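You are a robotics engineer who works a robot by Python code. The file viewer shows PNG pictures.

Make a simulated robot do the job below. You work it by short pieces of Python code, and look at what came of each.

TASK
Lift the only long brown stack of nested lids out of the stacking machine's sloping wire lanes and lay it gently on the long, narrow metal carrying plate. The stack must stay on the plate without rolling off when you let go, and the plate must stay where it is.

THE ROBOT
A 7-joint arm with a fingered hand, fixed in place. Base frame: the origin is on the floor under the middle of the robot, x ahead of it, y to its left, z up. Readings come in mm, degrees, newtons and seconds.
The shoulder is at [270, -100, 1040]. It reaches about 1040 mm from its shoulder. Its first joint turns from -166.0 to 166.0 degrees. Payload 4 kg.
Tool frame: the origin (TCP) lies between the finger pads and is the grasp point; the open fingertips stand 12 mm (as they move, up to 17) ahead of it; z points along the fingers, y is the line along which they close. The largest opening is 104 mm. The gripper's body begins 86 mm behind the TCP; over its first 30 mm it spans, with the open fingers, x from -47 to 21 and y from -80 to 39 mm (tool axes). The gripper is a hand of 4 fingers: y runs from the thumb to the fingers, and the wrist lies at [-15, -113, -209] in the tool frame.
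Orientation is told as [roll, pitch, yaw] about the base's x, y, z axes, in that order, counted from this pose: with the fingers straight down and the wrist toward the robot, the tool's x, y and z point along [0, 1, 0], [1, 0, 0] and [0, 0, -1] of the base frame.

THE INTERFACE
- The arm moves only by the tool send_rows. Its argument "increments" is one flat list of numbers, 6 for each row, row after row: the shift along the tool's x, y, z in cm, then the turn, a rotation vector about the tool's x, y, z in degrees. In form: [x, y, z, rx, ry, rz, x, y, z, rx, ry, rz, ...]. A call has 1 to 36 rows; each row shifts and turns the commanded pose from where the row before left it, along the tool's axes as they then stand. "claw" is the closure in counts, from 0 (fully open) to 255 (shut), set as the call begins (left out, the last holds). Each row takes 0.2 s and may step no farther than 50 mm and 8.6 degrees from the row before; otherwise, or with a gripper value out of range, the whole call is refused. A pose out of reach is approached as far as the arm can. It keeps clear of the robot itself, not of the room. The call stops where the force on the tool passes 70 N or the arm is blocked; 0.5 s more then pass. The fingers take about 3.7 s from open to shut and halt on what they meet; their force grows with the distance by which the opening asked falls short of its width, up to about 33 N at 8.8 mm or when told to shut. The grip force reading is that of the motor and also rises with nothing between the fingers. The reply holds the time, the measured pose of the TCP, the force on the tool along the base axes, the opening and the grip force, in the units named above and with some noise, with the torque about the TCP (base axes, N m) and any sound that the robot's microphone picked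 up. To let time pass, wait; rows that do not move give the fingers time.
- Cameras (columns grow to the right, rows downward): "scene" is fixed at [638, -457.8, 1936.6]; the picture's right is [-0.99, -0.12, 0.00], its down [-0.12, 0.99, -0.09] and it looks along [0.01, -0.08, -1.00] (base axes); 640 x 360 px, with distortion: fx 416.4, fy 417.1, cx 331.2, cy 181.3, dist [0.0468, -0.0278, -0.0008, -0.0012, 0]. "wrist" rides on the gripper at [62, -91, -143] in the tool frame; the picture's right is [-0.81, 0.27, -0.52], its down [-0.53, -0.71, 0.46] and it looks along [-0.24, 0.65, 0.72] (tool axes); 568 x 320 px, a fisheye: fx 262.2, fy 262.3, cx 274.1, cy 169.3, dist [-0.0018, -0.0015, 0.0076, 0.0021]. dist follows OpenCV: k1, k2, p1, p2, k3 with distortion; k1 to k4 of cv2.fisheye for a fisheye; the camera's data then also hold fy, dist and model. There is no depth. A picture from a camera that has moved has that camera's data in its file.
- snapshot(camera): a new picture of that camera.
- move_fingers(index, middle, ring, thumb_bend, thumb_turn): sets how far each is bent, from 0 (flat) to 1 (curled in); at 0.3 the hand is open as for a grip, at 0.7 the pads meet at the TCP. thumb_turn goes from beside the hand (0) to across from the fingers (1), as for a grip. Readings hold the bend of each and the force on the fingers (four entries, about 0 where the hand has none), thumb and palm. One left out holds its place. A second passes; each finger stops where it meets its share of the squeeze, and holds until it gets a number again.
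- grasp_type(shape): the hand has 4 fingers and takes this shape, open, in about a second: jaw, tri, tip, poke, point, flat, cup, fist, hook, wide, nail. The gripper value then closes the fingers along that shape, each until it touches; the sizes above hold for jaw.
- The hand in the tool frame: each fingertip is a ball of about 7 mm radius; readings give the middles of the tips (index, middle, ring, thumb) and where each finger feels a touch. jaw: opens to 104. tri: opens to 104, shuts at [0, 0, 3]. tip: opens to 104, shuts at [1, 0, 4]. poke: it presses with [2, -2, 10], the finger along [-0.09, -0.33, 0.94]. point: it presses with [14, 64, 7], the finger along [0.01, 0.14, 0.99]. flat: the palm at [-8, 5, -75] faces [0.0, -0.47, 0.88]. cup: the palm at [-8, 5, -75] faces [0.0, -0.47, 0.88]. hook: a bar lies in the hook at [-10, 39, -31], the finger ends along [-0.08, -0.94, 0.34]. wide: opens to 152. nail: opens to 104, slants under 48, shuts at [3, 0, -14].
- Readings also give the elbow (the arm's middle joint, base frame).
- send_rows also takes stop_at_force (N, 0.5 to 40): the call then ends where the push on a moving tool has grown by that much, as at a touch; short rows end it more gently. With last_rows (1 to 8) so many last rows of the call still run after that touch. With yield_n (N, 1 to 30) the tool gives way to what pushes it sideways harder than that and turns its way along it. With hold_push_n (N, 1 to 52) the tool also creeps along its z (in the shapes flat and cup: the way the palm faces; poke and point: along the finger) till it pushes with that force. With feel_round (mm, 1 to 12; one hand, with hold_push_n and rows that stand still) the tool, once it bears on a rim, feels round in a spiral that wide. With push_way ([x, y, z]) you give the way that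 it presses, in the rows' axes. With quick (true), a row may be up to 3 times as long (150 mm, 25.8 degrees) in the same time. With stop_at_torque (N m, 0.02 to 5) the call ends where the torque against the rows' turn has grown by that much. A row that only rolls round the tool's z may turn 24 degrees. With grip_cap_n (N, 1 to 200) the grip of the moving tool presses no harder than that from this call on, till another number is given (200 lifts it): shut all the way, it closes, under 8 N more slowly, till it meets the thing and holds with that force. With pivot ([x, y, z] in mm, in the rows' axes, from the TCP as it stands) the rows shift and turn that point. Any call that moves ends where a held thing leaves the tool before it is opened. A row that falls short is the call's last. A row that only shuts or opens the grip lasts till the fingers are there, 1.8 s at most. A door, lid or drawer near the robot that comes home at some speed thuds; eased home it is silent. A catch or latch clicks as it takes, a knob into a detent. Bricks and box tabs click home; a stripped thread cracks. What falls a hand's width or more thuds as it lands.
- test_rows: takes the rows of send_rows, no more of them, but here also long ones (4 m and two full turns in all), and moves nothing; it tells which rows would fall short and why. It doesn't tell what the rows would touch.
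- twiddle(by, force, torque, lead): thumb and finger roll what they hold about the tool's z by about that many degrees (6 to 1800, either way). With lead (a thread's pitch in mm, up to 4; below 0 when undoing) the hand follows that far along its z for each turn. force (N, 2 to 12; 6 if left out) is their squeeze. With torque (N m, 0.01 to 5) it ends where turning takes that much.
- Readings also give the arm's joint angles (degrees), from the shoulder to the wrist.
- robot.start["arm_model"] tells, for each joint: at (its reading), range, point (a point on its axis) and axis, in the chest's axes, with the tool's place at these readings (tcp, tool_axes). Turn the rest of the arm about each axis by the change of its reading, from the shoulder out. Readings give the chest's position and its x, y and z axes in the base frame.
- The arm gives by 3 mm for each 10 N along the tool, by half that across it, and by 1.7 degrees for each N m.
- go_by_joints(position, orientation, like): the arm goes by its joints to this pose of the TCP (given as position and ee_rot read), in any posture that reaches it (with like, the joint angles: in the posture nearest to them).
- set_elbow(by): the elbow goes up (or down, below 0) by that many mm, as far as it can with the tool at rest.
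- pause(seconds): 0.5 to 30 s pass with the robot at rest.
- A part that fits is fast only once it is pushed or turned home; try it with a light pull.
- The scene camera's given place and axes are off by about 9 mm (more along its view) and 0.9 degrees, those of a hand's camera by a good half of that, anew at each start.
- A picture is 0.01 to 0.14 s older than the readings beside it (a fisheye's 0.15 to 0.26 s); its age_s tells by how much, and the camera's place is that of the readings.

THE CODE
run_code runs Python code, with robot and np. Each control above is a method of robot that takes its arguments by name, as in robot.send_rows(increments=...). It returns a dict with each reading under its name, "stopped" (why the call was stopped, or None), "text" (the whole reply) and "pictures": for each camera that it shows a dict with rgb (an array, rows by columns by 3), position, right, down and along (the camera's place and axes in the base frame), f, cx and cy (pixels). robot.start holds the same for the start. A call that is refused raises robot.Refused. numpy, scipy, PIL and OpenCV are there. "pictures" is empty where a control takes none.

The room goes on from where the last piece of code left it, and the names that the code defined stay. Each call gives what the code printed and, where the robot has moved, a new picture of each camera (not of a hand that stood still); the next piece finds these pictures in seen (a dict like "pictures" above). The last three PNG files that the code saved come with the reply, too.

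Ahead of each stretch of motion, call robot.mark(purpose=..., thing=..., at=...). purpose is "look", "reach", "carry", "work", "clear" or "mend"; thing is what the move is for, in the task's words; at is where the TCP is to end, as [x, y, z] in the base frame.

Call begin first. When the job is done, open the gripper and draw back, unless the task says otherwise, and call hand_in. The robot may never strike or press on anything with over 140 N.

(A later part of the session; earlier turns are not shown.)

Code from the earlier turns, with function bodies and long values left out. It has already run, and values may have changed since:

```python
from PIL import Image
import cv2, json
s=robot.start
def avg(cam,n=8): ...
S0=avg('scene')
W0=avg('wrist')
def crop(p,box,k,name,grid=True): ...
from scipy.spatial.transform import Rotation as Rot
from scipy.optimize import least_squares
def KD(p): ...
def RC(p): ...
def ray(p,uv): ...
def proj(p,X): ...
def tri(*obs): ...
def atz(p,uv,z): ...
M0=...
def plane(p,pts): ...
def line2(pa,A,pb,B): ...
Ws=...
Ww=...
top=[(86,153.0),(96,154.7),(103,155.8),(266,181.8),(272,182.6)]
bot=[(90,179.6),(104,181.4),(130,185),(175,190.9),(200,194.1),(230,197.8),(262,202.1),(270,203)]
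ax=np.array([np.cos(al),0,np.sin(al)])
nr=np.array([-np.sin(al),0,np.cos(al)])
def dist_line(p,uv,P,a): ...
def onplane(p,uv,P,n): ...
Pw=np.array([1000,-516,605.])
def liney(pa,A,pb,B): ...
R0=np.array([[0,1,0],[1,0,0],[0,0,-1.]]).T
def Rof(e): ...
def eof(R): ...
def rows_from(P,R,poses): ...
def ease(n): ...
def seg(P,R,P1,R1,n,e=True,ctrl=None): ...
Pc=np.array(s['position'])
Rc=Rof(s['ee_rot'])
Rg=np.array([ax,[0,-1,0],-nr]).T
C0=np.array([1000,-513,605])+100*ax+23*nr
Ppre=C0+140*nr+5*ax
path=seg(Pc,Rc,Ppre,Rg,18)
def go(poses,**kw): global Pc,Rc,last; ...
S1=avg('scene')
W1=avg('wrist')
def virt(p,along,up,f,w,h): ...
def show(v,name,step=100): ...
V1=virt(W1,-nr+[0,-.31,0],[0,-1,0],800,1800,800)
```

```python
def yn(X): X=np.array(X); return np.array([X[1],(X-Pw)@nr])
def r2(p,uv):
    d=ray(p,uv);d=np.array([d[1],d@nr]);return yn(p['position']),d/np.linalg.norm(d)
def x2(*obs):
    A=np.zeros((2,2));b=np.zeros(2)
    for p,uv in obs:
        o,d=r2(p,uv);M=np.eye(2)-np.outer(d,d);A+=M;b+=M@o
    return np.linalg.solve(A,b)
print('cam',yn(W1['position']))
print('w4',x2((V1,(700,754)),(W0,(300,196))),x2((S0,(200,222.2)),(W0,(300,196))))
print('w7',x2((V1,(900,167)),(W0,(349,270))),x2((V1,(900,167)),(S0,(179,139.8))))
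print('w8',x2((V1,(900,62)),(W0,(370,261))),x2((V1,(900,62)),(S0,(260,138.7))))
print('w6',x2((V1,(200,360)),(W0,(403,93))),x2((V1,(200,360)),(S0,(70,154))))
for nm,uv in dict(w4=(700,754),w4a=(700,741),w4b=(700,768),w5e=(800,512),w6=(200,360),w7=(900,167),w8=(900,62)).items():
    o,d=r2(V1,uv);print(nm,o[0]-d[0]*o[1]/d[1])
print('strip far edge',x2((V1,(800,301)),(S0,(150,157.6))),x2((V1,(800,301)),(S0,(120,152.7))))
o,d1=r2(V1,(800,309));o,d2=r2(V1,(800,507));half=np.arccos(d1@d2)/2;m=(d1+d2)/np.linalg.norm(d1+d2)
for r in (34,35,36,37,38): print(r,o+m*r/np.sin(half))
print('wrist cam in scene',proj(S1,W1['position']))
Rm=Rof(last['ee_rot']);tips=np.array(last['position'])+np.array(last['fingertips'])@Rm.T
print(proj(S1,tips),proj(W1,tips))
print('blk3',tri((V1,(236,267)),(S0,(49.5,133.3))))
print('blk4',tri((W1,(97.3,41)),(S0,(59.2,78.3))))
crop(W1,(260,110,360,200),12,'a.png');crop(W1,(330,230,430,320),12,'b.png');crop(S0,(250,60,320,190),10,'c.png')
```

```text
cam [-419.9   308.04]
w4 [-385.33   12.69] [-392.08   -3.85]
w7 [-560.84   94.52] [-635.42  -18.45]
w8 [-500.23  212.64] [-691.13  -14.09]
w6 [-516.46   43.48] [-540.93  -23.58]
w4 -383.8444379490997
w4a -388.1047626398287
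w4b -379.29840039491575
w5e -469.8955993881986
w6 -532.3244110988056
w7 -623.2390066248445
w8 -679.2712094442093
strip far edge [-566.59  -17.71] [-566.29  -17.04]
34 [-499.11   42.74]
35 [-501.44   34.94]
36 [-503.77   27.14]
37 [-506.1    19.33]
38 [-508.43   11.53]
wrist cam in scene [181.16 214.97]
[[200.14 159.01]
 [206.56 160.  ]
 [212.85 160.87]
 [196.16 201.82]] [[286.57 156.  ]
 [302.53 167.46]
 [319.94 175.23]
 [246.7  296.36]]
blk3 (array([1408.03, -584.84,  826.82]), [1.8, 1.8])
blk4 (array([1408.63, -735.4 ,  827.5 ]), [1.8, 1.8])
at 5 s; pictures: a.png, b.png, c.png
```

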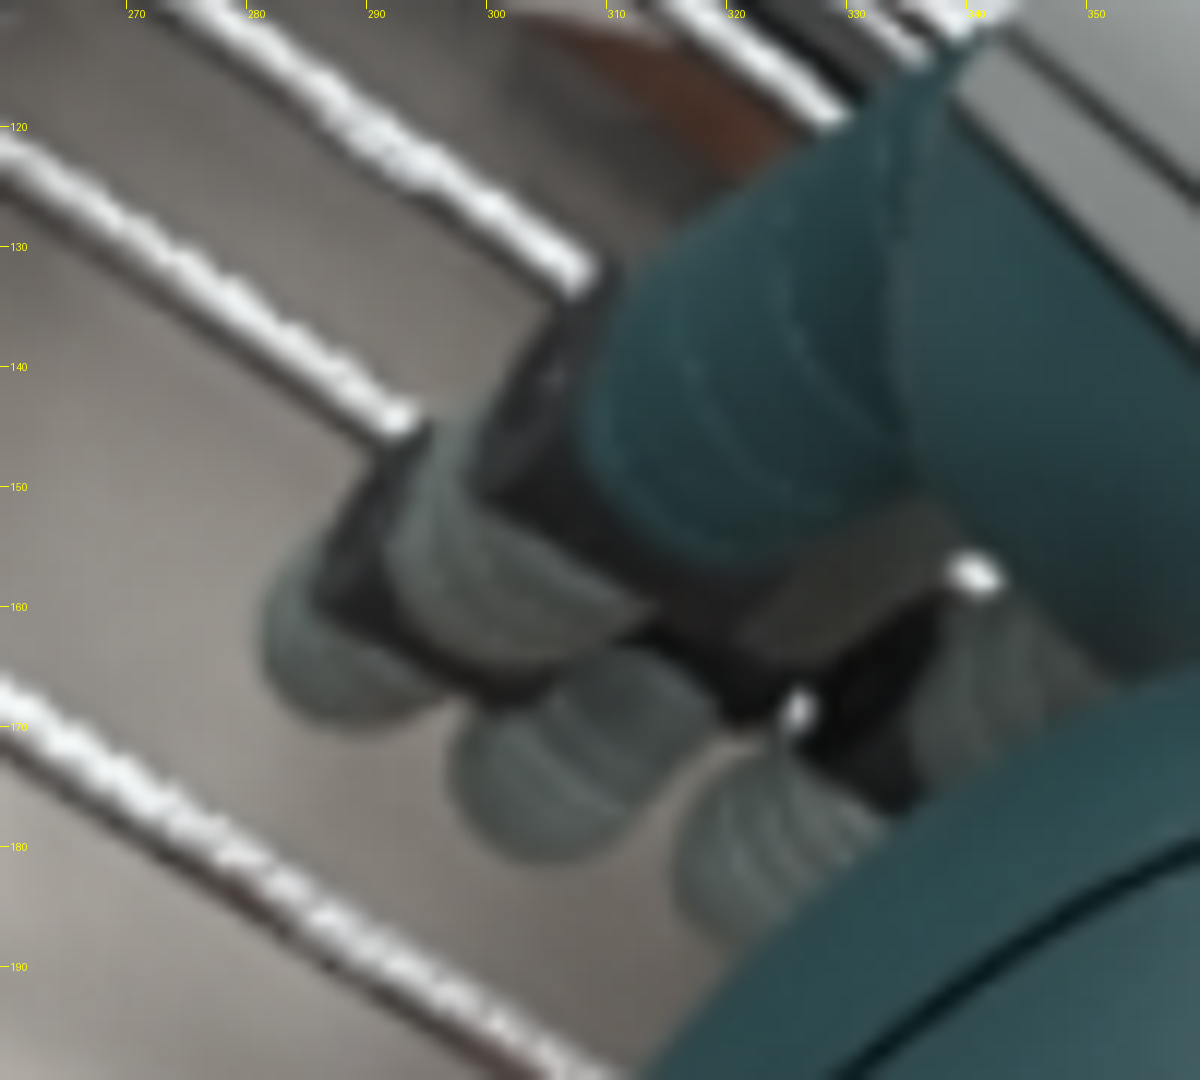

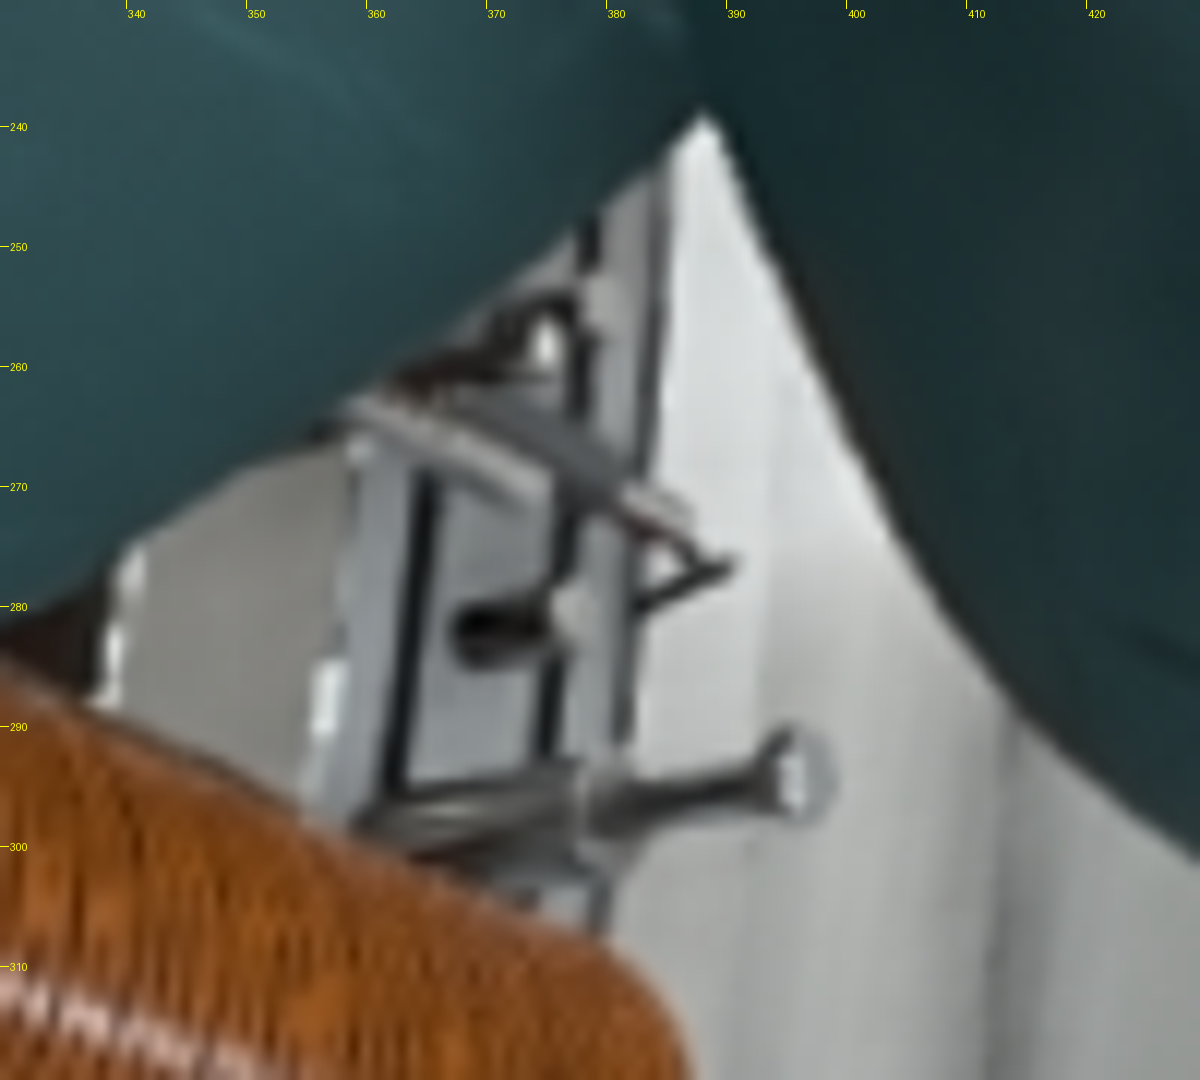

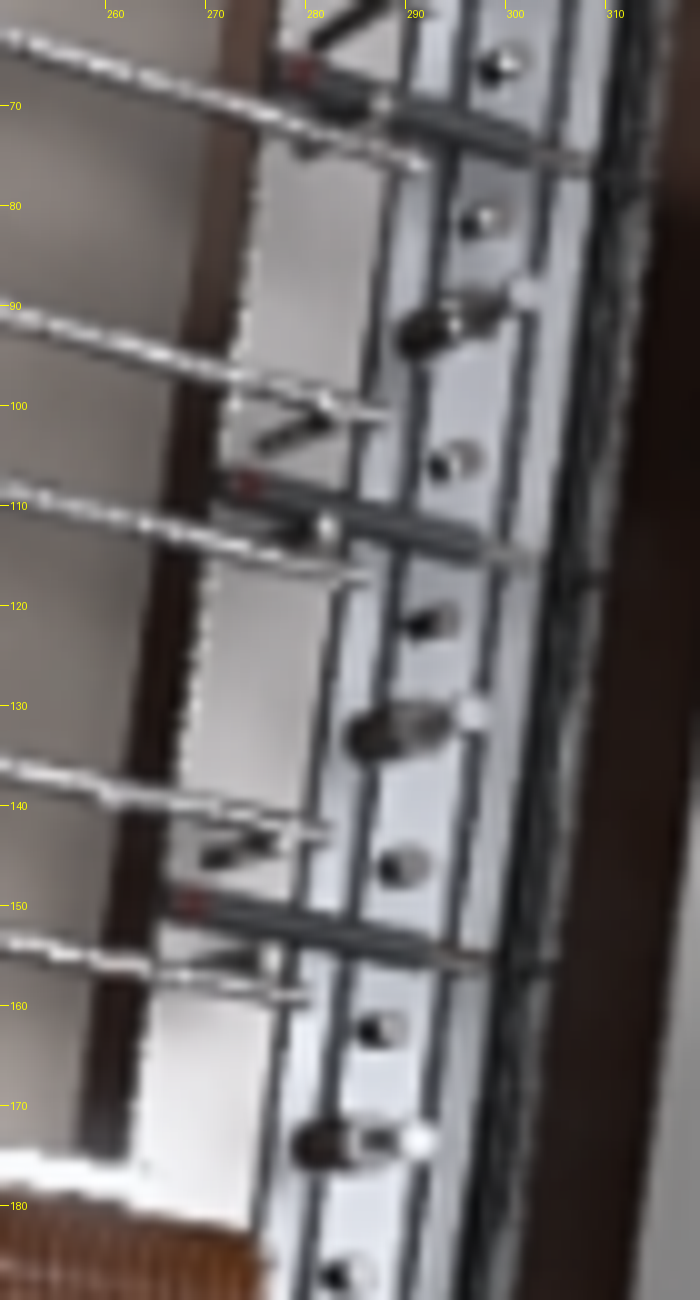

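```python
W0['tool']=(np.array(s['position'],float),Rof(s['ee_rot']));W1['tool']=(np.array(last['position'],float),Rm)
def corr(p,v):
    q=dict(p)
    if p['model']=='fisheye':
        R=p['tool'][1];T=Rot.from_rotvec(R@np.radians(v[9:12])).as_matrix();q['position']=p['position']+R@v[6:9]
    else: T=Rot.from_rotvec(np.radians(v[3:6])).as_matrix();q['position']=p['position']+v[:3]
    for k in('right','down','along'):q[k]=T@p[k]
    return q
def v2w(V,W,uv): return proj(W,W['position']+100*ray(V,uv))
pts=[[('S',a),('W0',b)] for k,(a,b) in M0.items()]
pts+=[[('S',(49.5,133.3)),('W1',tuple(v2w(V1,W1,(236,267))))],[('S',(59.2,78.3)),('W1',(97.3,41))],[('S',(280,159.2)),('W1',(375,270.3))],[('S',(291.3,173.6)),('W1',(396,294.3))],[('S',(288.5,162.4)),('W1',(377.5,281))],[('S',(292,154.3)),('W1',(381,270.5)),('W0',(324.5,312))]]
wires={0:[('S',Ws[0]),('W0',Ww[0])],1:[('S',Ws[1]),('W0',Ww[1])],2:[('S',Ws[2]),('W0',Ww[2])],
3:[('S',Ws[3]),('W0',Ww[3]),('W1',v2w(V1,W1,[(520,753),(800,755)]))],
4:[('S',[(40,170.8),(78,176.2)]),('W0',[(394,75),(389.5,86)])],
5:[('S',[(60,152.6),(80,155.7)]),('W0',[(407,81),(399.5,102)]),('W1',v2w(V1,W1,[(150,361),(250,360)]))],
6:[('S',[(110,127.4),(179,139.8),(240,151.6),(279,159)]),('W0',[(349,270),(338,290)]),('W1',v2w(V1,W1,[(100,167),(700,168),(1200,166)]))],
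7:[('S',[(200,125.6),(260,138.7),(282,142.8)]),('W0',[(376.5,250),(352,294)]),('W1',v2w(V1,W1,[(100,63),(700,62),(1200,62)]))]}
cyl=[('S',top),('S',bot),('W1',v2w(V1,W1,[(350,309),(450,309),(700,309),(1100,310)])),('W1',v2w(V1,W1,[(400,506),(700,507),(1100,507)])),('W1',[(362,301.3),(375,306.8)])]
tipT=np.array(last['fingertips']);tipuv=np.array([(289.3,162.6),(305.3,173.3),(324,180.5),(248.5,306.5)]);tipw=np.array([1,1,.7,.25])[:,None]
cams0=dict(S=S0,W0=W0,W1=W1)
X0=np.array([tri(*[(cams0[c],uv) for c,uv in o])[0] for o in pts])
def geo(g):
    y0,h0,pitch,wd,al_,yw,r,hc=g
    Rz=Rot.from_euler('z',yw,degrees=True).as_matrix();a_=np.radians(al_)
    return Rz@[np.cos(a_),0,np.sin(a_)],Rz@[0,1,0],Rz@[-np.sin(a_),0,np.cos(a_)],np.array([1075,y0,h0])
def lres(p,uv,P,a,r=0):
    dl=dist_line(p,np.array(uv,float),P,a);D=np.linalg.norm(np.cross(P-p['position'],a));sn=np.linalg.norm(np.cross(ray(p,np.array(uv,float)),a),axis=1)
    return ((np.abs(dl)-r) if r else dl)/D*sn*p['f']
def F(v):
    C={k:corr(p,v) for k,p in cams0.items()};g=v[12:20];X=v[20:].reshape(-1,3);a,b,n,P=geo(g)
    res=[v[:3]/[6,6,10],v[3:6]/.55,v[6:9]/3.5,v[9:12]/.35]
    for o,x in zip(pts,X):
        for c,uv in o: res.append((proj(C[c],x)-uv)/.8)
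    for k,o in wires.items():
        Q=P+b*(-(k//2-2)*g[2]+(.5-k%2)*g[3])
        for c,uv in o: res.append(lres(C[c],uv,Q,a)/.5)
    for c,uv in cyl: res.append(lres(C[c],uv,P+n*g[7],a,g[6])/.5)
    res.append(((proj(C['W1'],W1['tool'][0]+tipT@W1['tool'][1].T)-tipuv)*tipw/.8).ravel())
    return np.concatenate(res)
v0=np.r_[np.zeros(12),-510,650,150,58,30.7,0,36,23,X0.ravel()]
sol=least_squares(F,v0,loss='soft_l1');cal=sol.x
sd=np.sqrt(np.diag(np.linalg.inv(sol.jac.T@sol.jac)))
print(cal[:12],sd[:12]);print(cal[12:20],sd[12:20]);print(np.sqrt(np.mean(sol.fun**2)),sol.fun[-30:])
a_,b_,n_,P_=geo(cal[12:20]);Sc=corr(S0,cal);W1c=corr(W1,cal)
print('tips in scene',proj(Sc,tips),proj(Sc,W1c['position']))
Pax=P_+n_*cal[19];print('axis',Pax,yn(Pax))
print('strip far edge',x2((W1c,v2w(V1,W1,(800,301))),(Sc,(150,157.8)))-yn(Pax),x2((W1c,v2w(V1,W1,(600,301))),(Sc,(120,152.7)))-yn(Pax))
for nm,uv,h in [('hi a',(84.8,153.5),0),('hi b',(80.6,178.5),0),('hi top',(81.8,166),36),('lo a',(275,183),0),('lo b',(272,203),0),('lo top',(276,193),36)]:
    X=onplane(Sc,uv,Pax+h*n_,n_);print(nm,X,(X-Pax)@a_)
X=onplane(W1c,v2w(V1,W1,(251,408)),Pax+34*n_,n_);print(X,(X-Pax)@a_)
```

```text
[-1.49  2.71  5.31  0.11  0.   -0.15  2.43  4.43  0.77 -0.12  0.37 -0.12] [5.28 5.66 4.82 0.22 0.22 0.26 0.83 1.75 1.75 0.17 0.18 0.22]
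[-508.8   645.42  149.79   57.39   30.62   -0.13   35.65   30.  ] [1.72 2.92 0.52 0.42 0.24 0.28 0.4  1.54]
0.5120826862257308 [-0.45 -0.65 -0.63 -0.94 -0.64 -0.99 -1.03 -0.64 -0.53 -0.62 -1.   -0.75 -1.03  0.21  0.26  0.37 -0.11  0.95  1.21  0.55  0.35  0.02 -0.02 -0.82
  0.15  0.1  -0.85  0.54  0.43 -0.25]
tips in scene [[200.29 157.79]
 [206.68 158.76]
 [212.93 159.62]
 [196.46 200.39]] [180.77 211.34]
axis [1059.72 -508.76  671.24] [-508.76   26.47]
strip far edge [-52.17 -20.91] [-52.86 -22.28]
hi a [1311.97 -542.53  820.6 ] 293.21528827824864
hi b [1311.76 -474.93  820.39] 292.7990303253704
hi top [1294.98 -506.84  852.33] 294.68843772955023
lo a [ 838.42 -543.15  540.31] -257.0639054243156
lo b [ 839.44 -475.23  540.82] -256.06116162934114
lo top [ 825.88 -508.78  574.67] -250.42037863777972
[1297.19 -498.59  851.3 ] 296.05465800038326
at 5 s; pictures: none, as the robot has not moved
```

```python
Cs=Pax+20.5*a_
Rg=np.array([a_,-b_,-n_]).T
G=Cs+5*a_
robot.mark(purpose='reach',thing='long brown stack of nested lids',at=[float(v) for v in G])
go(seg(Pc,Rc,G+30*n_,Rg,7))
def wsnap(n=6):
    W=avg('wrist',n);W['tool']=(np.array(last['position'],float),Rof(last['ee_rot']));return W
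W2=wsnap();W2c=corr(W2,cal)
V2=virt(W2c,-n_+[0,-.5,0],[0,-1,0],600,1800,800);show(V2,'a.png')
print(yn(W2c['position'])-yn(Pax))
```

```text
time_s: 6.5
position: [1065.8, -508.4, 711.8]
ee_rot: [30.4, -0.1, -90.0]
ft_force: [-0.1, -1.0, -0.6]
moment: [0.04, -0.01, -0.03]
finger_gap: 103.7
finger_force: 0.1
shape: jaw
bend: [0.3, 0.3, 0.3, 0.3, 0.97]
finger forces: [0.1, 0.0, 0.0, 0.1, 0.1, 0.0]
fingertips: [[6.0, 58.3, 3.0], [-11.5, 58.7, 3.9], [-27.7, 58.9, -0.1], [-0.1, -58.6, 1.8]]
joint angles: [6.1, 83.5, -43.6, 53.5, 23.5, 14.8, 79.6]
elbow: [687.2, -174.3, 1060.5]
joints allow a turn about the tool's z of: [30.0, -120.0]
chest position: [271.6, -1.5, 1039.2]
chest axes: [[1.0, 0.0, -0.0021], [0.0, 1.0, 0.0014], [0.0021, -0.0014, 1.0]]
cmd [1066.38 -508.78  710.05] [ 30.62   0.   -90.13]
[ 88.14 176.18]
at 7 s; pictures: scene, wrist, a.png
```

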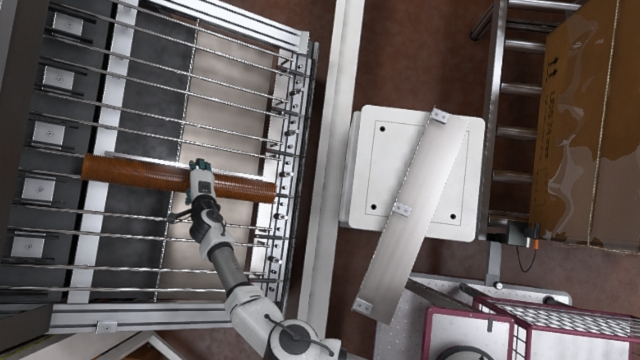

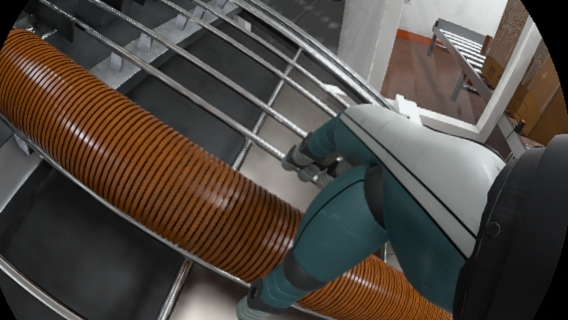

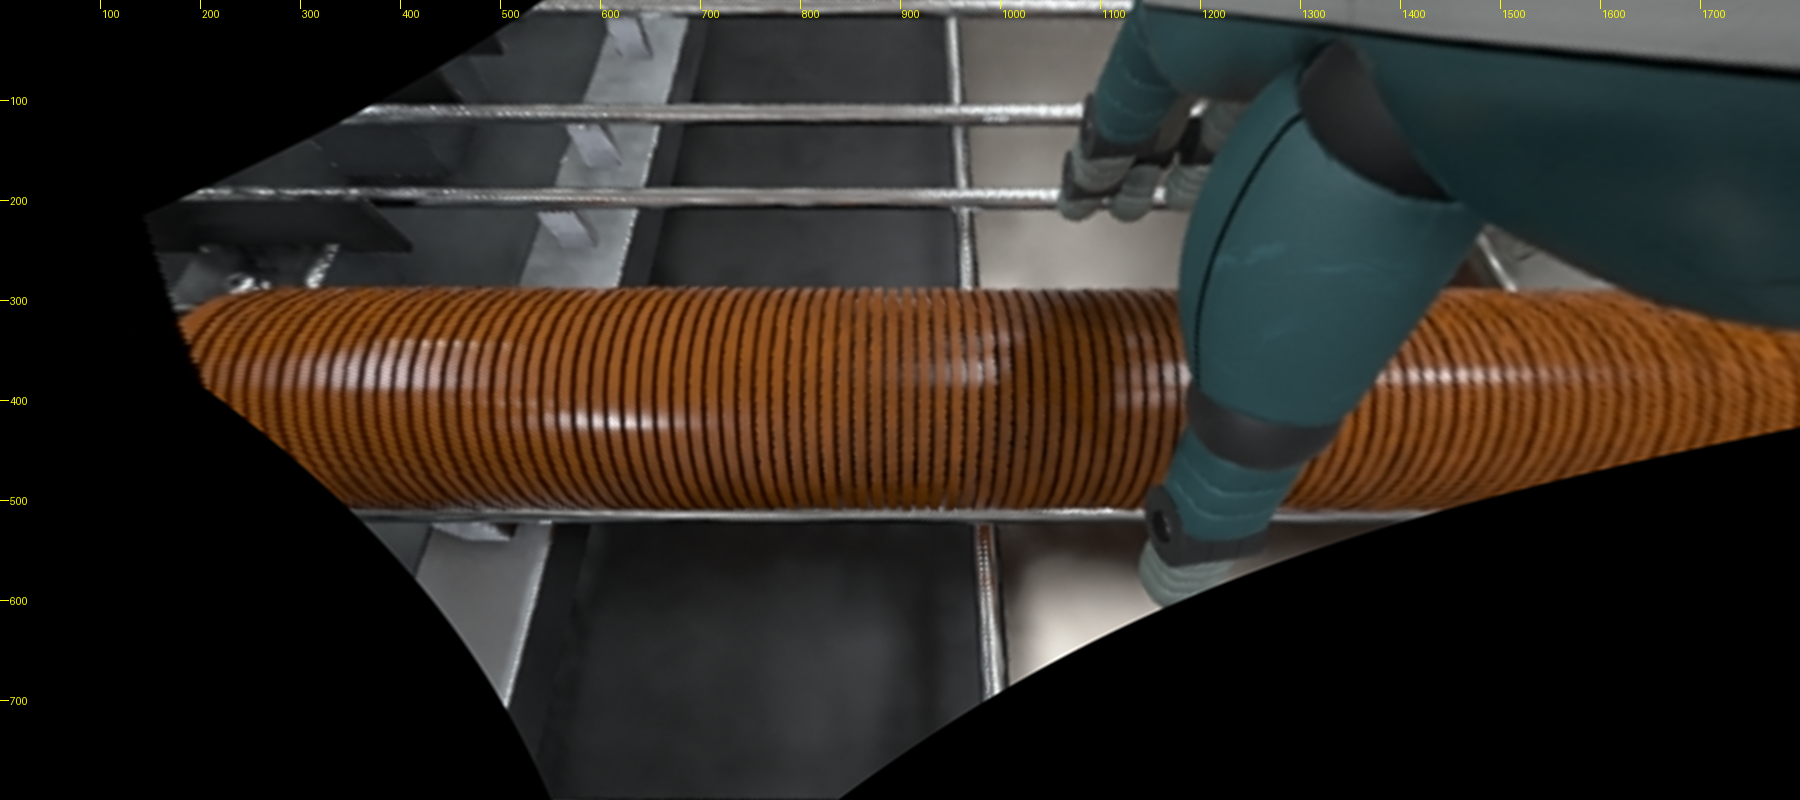

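```python
cams0['W2']=W2
cyl+=[('W2',v2w(V2,W2c,[(300,287.5),(600,288),(1100,289.5),(1550,291)])),('W2',v2w(V2,W2c,[(500,509),(800,509.5),(1100,509.5)]))]
wires[6].append(('W2',v2w(V2,W2c,[(500,196.5),(800,197.5),(1030,198.5)])))
wires[7].append(('W2',v2w(V2,W2c,[(500,113),(800,113),(1030,114)])))
sol=least_squares(F,cal,loss='soft_l1');cal=sol.x
sd=np.sqrt(np.diag(np.linalg.inv(sol.jac.T@sol.jac)))
print(cal[:12],sd[:12]);print(cal[12:20],sd[12:20]);print(np.sqrt(np.mean(sol.fun**2)),sol.fun[-30:])
a2,b2,n2,P2=geo(cal[12:20]);Pax2=P2+n2*cal[19];print(Pax2,yn(Pax2),yn(Pax))
Sc=corr(S0,cal);W1c=corr(W1,cal)
print('strip far edge',x2((W1c,v2w(V1,W1,(800,301))),(Sc,(150,157.8)))-yn(Pax2))
for nm,uv,h in [('hi a',(84.8,153.5),0),('hi top',(81.8,166),36),('lo a',(275,183),0),('lo b',(272,203),0),('lo top',(276,193),36)]:
    X=onplane(Sc,uv,Pax2+h*n2,n2);print(nm,X,(X-Pax2)@a2)
```

```text
[-2.09  2.65  7.07  0.09 -0.03 -0.1   2.17  4.62  0.86 -0.09  0.4  -0.19] [5.41 5.6  4.57 0.22 0.23 0.26 0.81 1.73 1.74 0.15 0.18 0.21]
[-509.15  642.94  150.22   57.63   30.71   -0.06   35.66   31.73] [1.68 2.45 0.38 0.4  0.22 0.26 0.26 0.99]
0.5288811716195972 [-0.57 -0.45 -0.53 -0.9  -0.64 -0.92 -0.13 -0.08  0.07 -0.3   1.29  1.55  0.82  0.33  0.02  0.23  0.41  0.12 -0.2   0.23  0.12 -0.43  0.07 -0.74
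  0.28  0.21 -0.75  0.64  0.37 -0.18]
[1058.8  -509.14  670.22] [-509.14   26.06] [-508.76   26.47]
strip far edge [-52.06 -21.19]
hi a [1312.96 -542.57  821.18] 295.6479181042508
hi top [1295.92 -506.84  852.91] 297.16430279570454
lo a [ 838.99 -543.74  539.69] -255.61439199090668
lo b [ 839.94 -475.7   540.22] -254.5809445469387
lo top [ 826.38 -509.31  574.06] -248.9345636058859
at 7 s; pictures: none, as the robot has not moved
```

```python
G=Pax2+(22+5)*a2-1.5*n2
r=go(seg(Pc,Rc,G,Rg,6,e=False),stop_at_force=5)
if not r['stopped']:
    r=go([(Pc,Rc)]*2,claw=255,grip_cap_n=18)
    crop(r['pictures']['scene'],(60,120,320,260),6,'a.png')
```

```text
time_s: 8.3
position: [1080.6, -511.5, 684.4]
ee_rot: [30.5, -0.1, -90.0]
ft_force: [0.4, -0.1, -0.7]
moment: [0.01, -0.01, 0.02]
finger_gap: 103.7
finger_force: 0.0
shape: jaw
bend: [0.3, 0.3, 0.3, 0.3, 0.97]
finger forces: [0.1, 0.0, 0.0, 0.0, 0.0, 0.0]
fingertips: [[6.0, 58.3, 3.0], [-11.5, 58.7, 3.9], [-27.7, 58.9, -0.1], [-0.1, -58.6, 1.8]]
joint angles: [7.7, 89.3, -46.7, 44.4, 24.0, 18.5, 83.6]
elbow: [687.8, -187.8, 1019.1]
joints allow a turn about the tool's z of: [20.0, -110.0]
chest position: [271.6, -1.5, 1039.2]
chest axes: [[1.0, 0.0, -0.0021], [0.0, 1.0, 0.0014], [0.0021, -0.0014, 1.0]]
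cmd [1082.78 -509.16  682.71] [ 30.62   0.   -90.13]
time_s: 10.2
position: [1080.7, -511.6, 684.7]
ee_rot: [30.5, -0.1, -89.9]
ft_force: [0.0, -2.1, 1.0]
mean force: [0.06, -0.5, 0.06]
moment: [0.01, 0.0, 0.07]
finger_gap: 67.5
finger_force: 18.1
shape: jaw
bend: [0.42, 0.42, 0.43, 0.46, 0.99]
finger forces: [8.7, 5.4, 2.6, 0.1, 15.5, 0.0]
fingertips: [[5.4, 42.7, 3.9], [-11.1, 43.1, 4.2], [-27.7, 42.4, 0.5], [0.9, -38.5, 3.4]]
touch: [[6.4, 39.5, 4.9], [-10.6, 38.7, 4.1], [-28.3, 38.1, 0.7], [0.1, -34.7, 4.1]]
joint angles: [7.7, 89.2, -46.6, 44.5, 24.0, 18.3, 83.4]
elbow: [687.8, -187.8, 1019.1]
joints allow a turn about the tool's z of: [20.0, -110.0]
chest position: [271.6, -1.6, 1039.3]
chest axes: [[1.0, 0.0, -0.0021], [0.0, 1.0, 0.0015], [0.0021, -0.0015, 1.0]]
cmd [1082.78 -509.16  682.71] [ 30.62   0.   -90.13]
Traceback (most recent call last):
  File "code14", line 6, in <module>
    crop(r['pictures']['scene'],(60,120,320,260),6,'a.png')
         ~~~~~~~~~~~~~^^^^^^^^^
KeyError: 'scene'
at 10 s; pictures: scene, wrist
```

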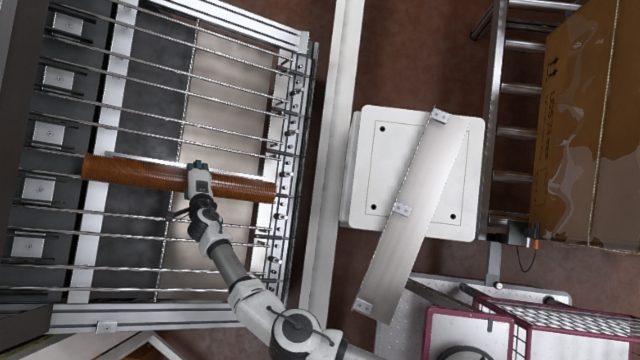

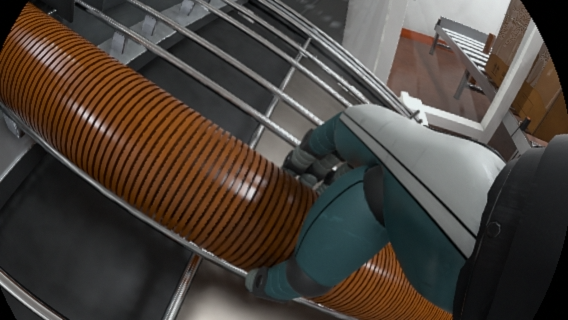

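```python
W3=wsnap(4)
Pl=Pc+110*n2
robot.mark(purpose='carry',thing='long brown stack of nested lids',at=[float(v) for v in Pl])
r=go(seg(Pc,Rc,Pl,Rg,9)+[(Pl,Rg)]*2)
W4=wsnap(4);S4=avg('scene',4)
Image.fromarray(np.vstack([W3['rgb'],W4['rgb']])).resize((1136,1280),Image.BICUBIC).save('a.png');crop(S4,(60,120,320,260),6,'b.png')
```

```text
time_s: 12.5
position: [1024.9, -509.0, 780.8]
ee_rot: [30.5, -0.1, -90.4]
ft_force: [0.2, 0.4, -4.0]
mean force: [-0.04, -0.05, -3.39]
moment: [0.0, -0.01, 0.03]
finger_gap: 67.4
finger_force: 18.3
shape: jaw
bend: [0.42, 0.43, 0.43, 0.46, 1.0]
finger forces: [8.3, 5.2, 2.5, 0.0, 15.9, 0.0]
fingertips: [[5.2, 43.3, 4.5], [-11.1, 43.1, 4.2], [-28.1, 42.6, 1.0], [-0.4, -39.9, 2.6]]
touch: [[4.1, 37.6, 5.7], [-9.8, 38.1, 4.0], [-28.4, 37.2, 0.9], [0.1, -35.4, 4.8]]
joint angles: [4.7, 70.9, -39.2, 69.7, 21.8, 9.2, 72.7]
elbow: [677.4, -159.1, 1149.3]
joints allow a turn about the tool's z of: [60.0, -150.0]
chest position: [271.7, -1.6, 1039.2]
chest axes: [[1.0, 0.0, -0.0022], [0.0, 1.0, 0.0015], [0.0022, -0.0015, 1.0]]
cmd [1026.61 -509.1   777.29] [ 30.62   0.   -90.13]
at 13 s; pictures: scene, wrist, a.png, b.png
```

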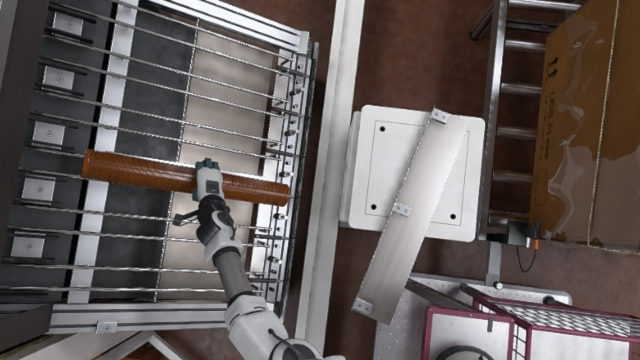

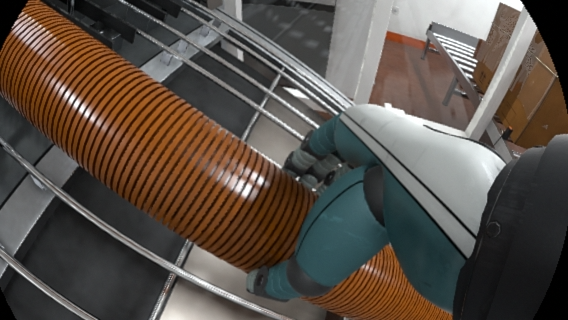

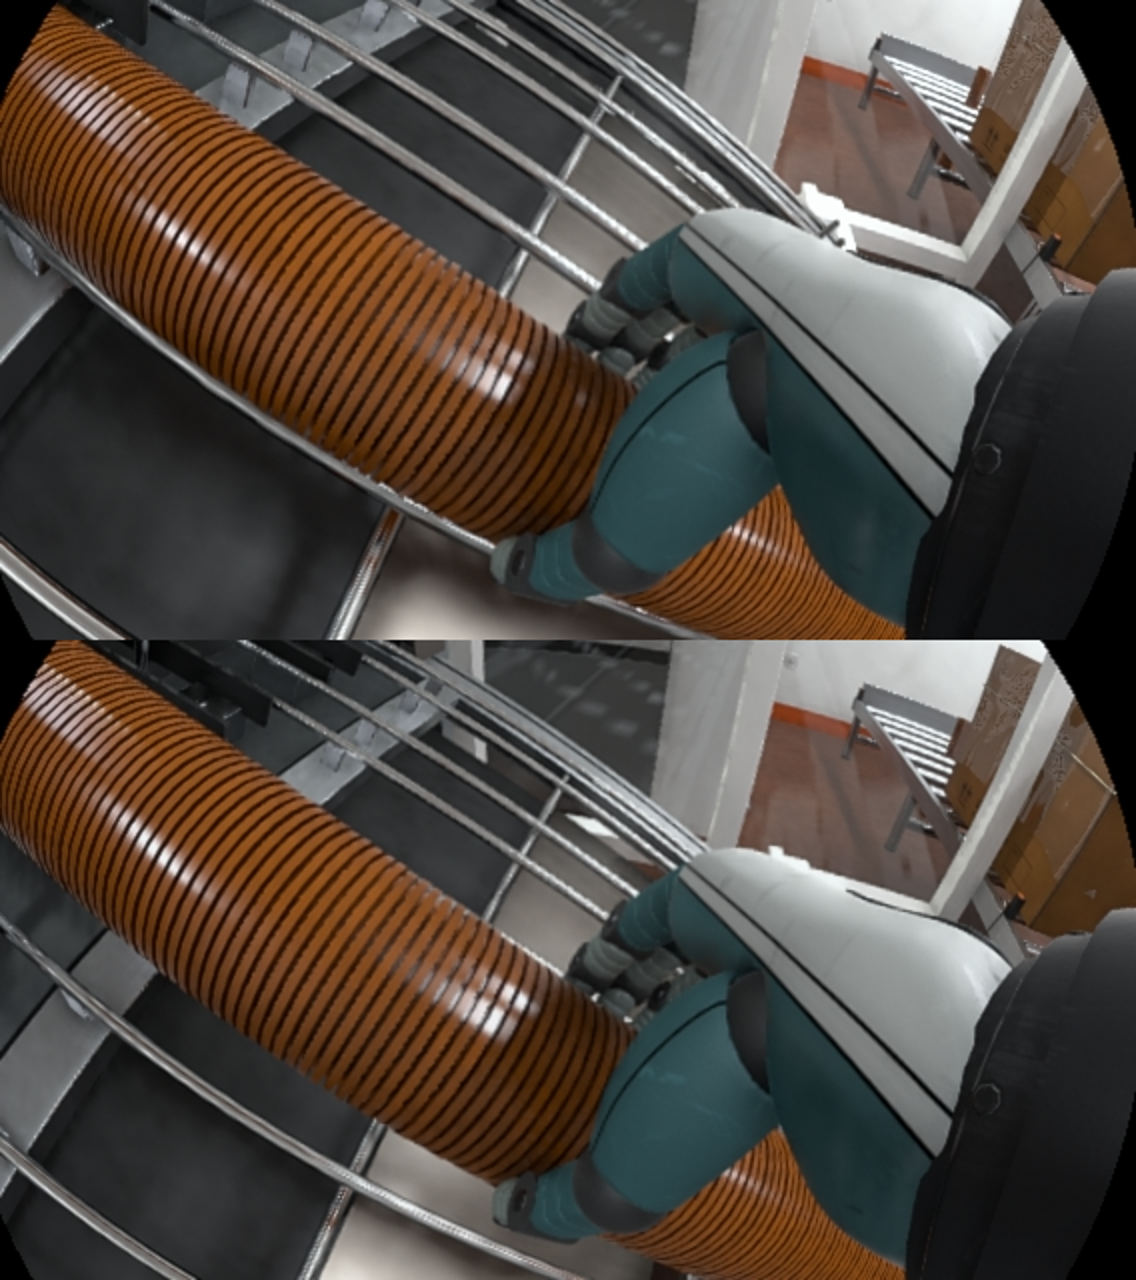

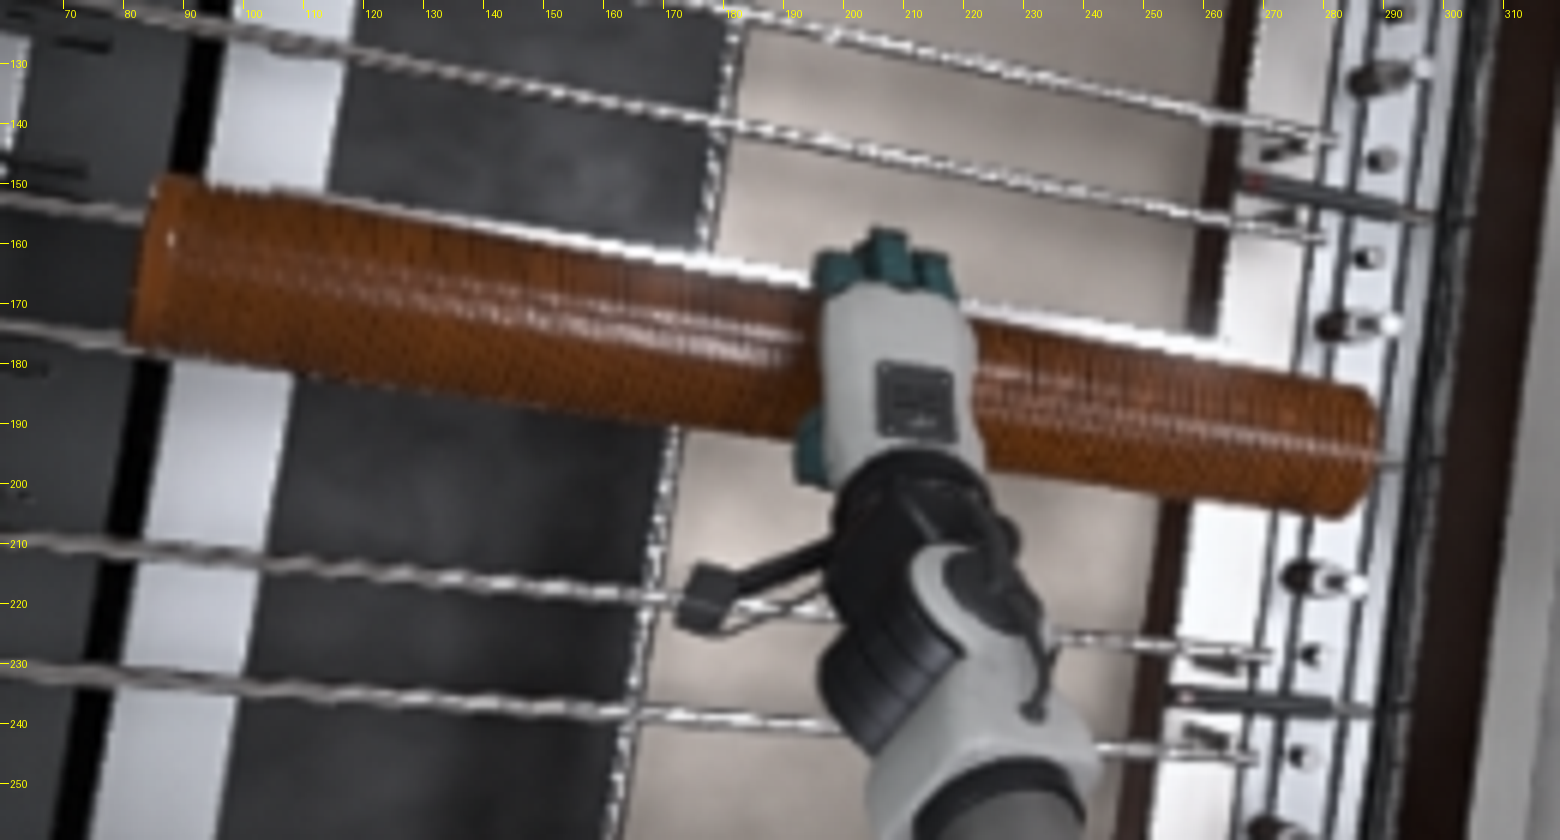

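```python
def toolview(W,f=450):
    Wc=corr(W,cal);R=W['tool'][1]
    return virt(Wc,R@[0,.6,1],R@[0,1,0],f,1800,700)
def brown(rgb):
    im=rgb.astype(float);return ((im[...,0]-im[...,2])/(im.sum(2)+15))
def inhand(W,cols=None,verbose=True):
    V=toolview(W);b=cv2.blur(brown(V['rgb']),(15,1))>0.30
    from scipy import ndimage as ni
    b=ni.binary_closing(b,np.ones((45,1)));E=[]
    for x,which in cols or [(200,'t'),(300,'t'),(400,'tb'),(500,'tb'),(600,'tb'),(700,'tb'),(800,'tb'),(900,'tb'),(1000,'tb'),(1220,'b')]:
        lab,_=ni.label(b[:,x]);k=lab[330];idx=np.where(lab==k)[0]
        if k==0: continue
        if 't' in which:E.append((x,idx.min()-.5))
        if 'b' in which:E.append((x,idx.max()+.5))
    E=np.array(E);P,R=W['tool']
    def f(v):
        a=R@[1,v[2],v[3]];a/=np.linalg.norm(a);return np.abs(dist_line(V,E,P+R@[0,v[0],v[1]],a))-35.66
    o=least_squares(f,[0,0,0,0],loss='soft_l1',f_scale=.4)
    if verbose: print('y,z',o.x[:2],'deg',np.degrees(o.x[2:]),o.fun)
    for x,y in E: cv2.circle(V['rgb'],(int(x),int(y)),2,(0,255,0),-1)
    return o.x,V
h3,V3=inhand(W3);h4,V4=inhand(W4);show(V3,'a.png');show(V4,'b.png')
crop(W4,(340,0,568,170),7,'c.png')
W4c=corr(W4,cal);W2c=corr(W2,cal);W3c=corr(W3,cal)
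print('sensor',tri((Sc,(536,243)),(W1c,(507,132))))
print('post corner',tri((W3c,(481.5,123.5)),(W1c,(464,134.5))))
```

```text
y,z [-18.69 -12.26] deg [10.58 10.18] [-0.01 -0.57 -0.57  4.76  0.55  4.9   0.45 -0.18 -2.06 -4.48]
y,z [-12.41   1.01] deg [8.27 2.61] [-26.94  -0.1   -0.34   6.32  -0.38   1.96   1.05  -0.13  -0.08  -4.93]
sensor (array([ 443.33, -608.23,  906.66]), [320.8, 320.8])
post corner (array([  116.61, -1773.48,   145.58]), [0.2, 0.2])
at 13 s; pictures: a.png, b.png, c.png
```

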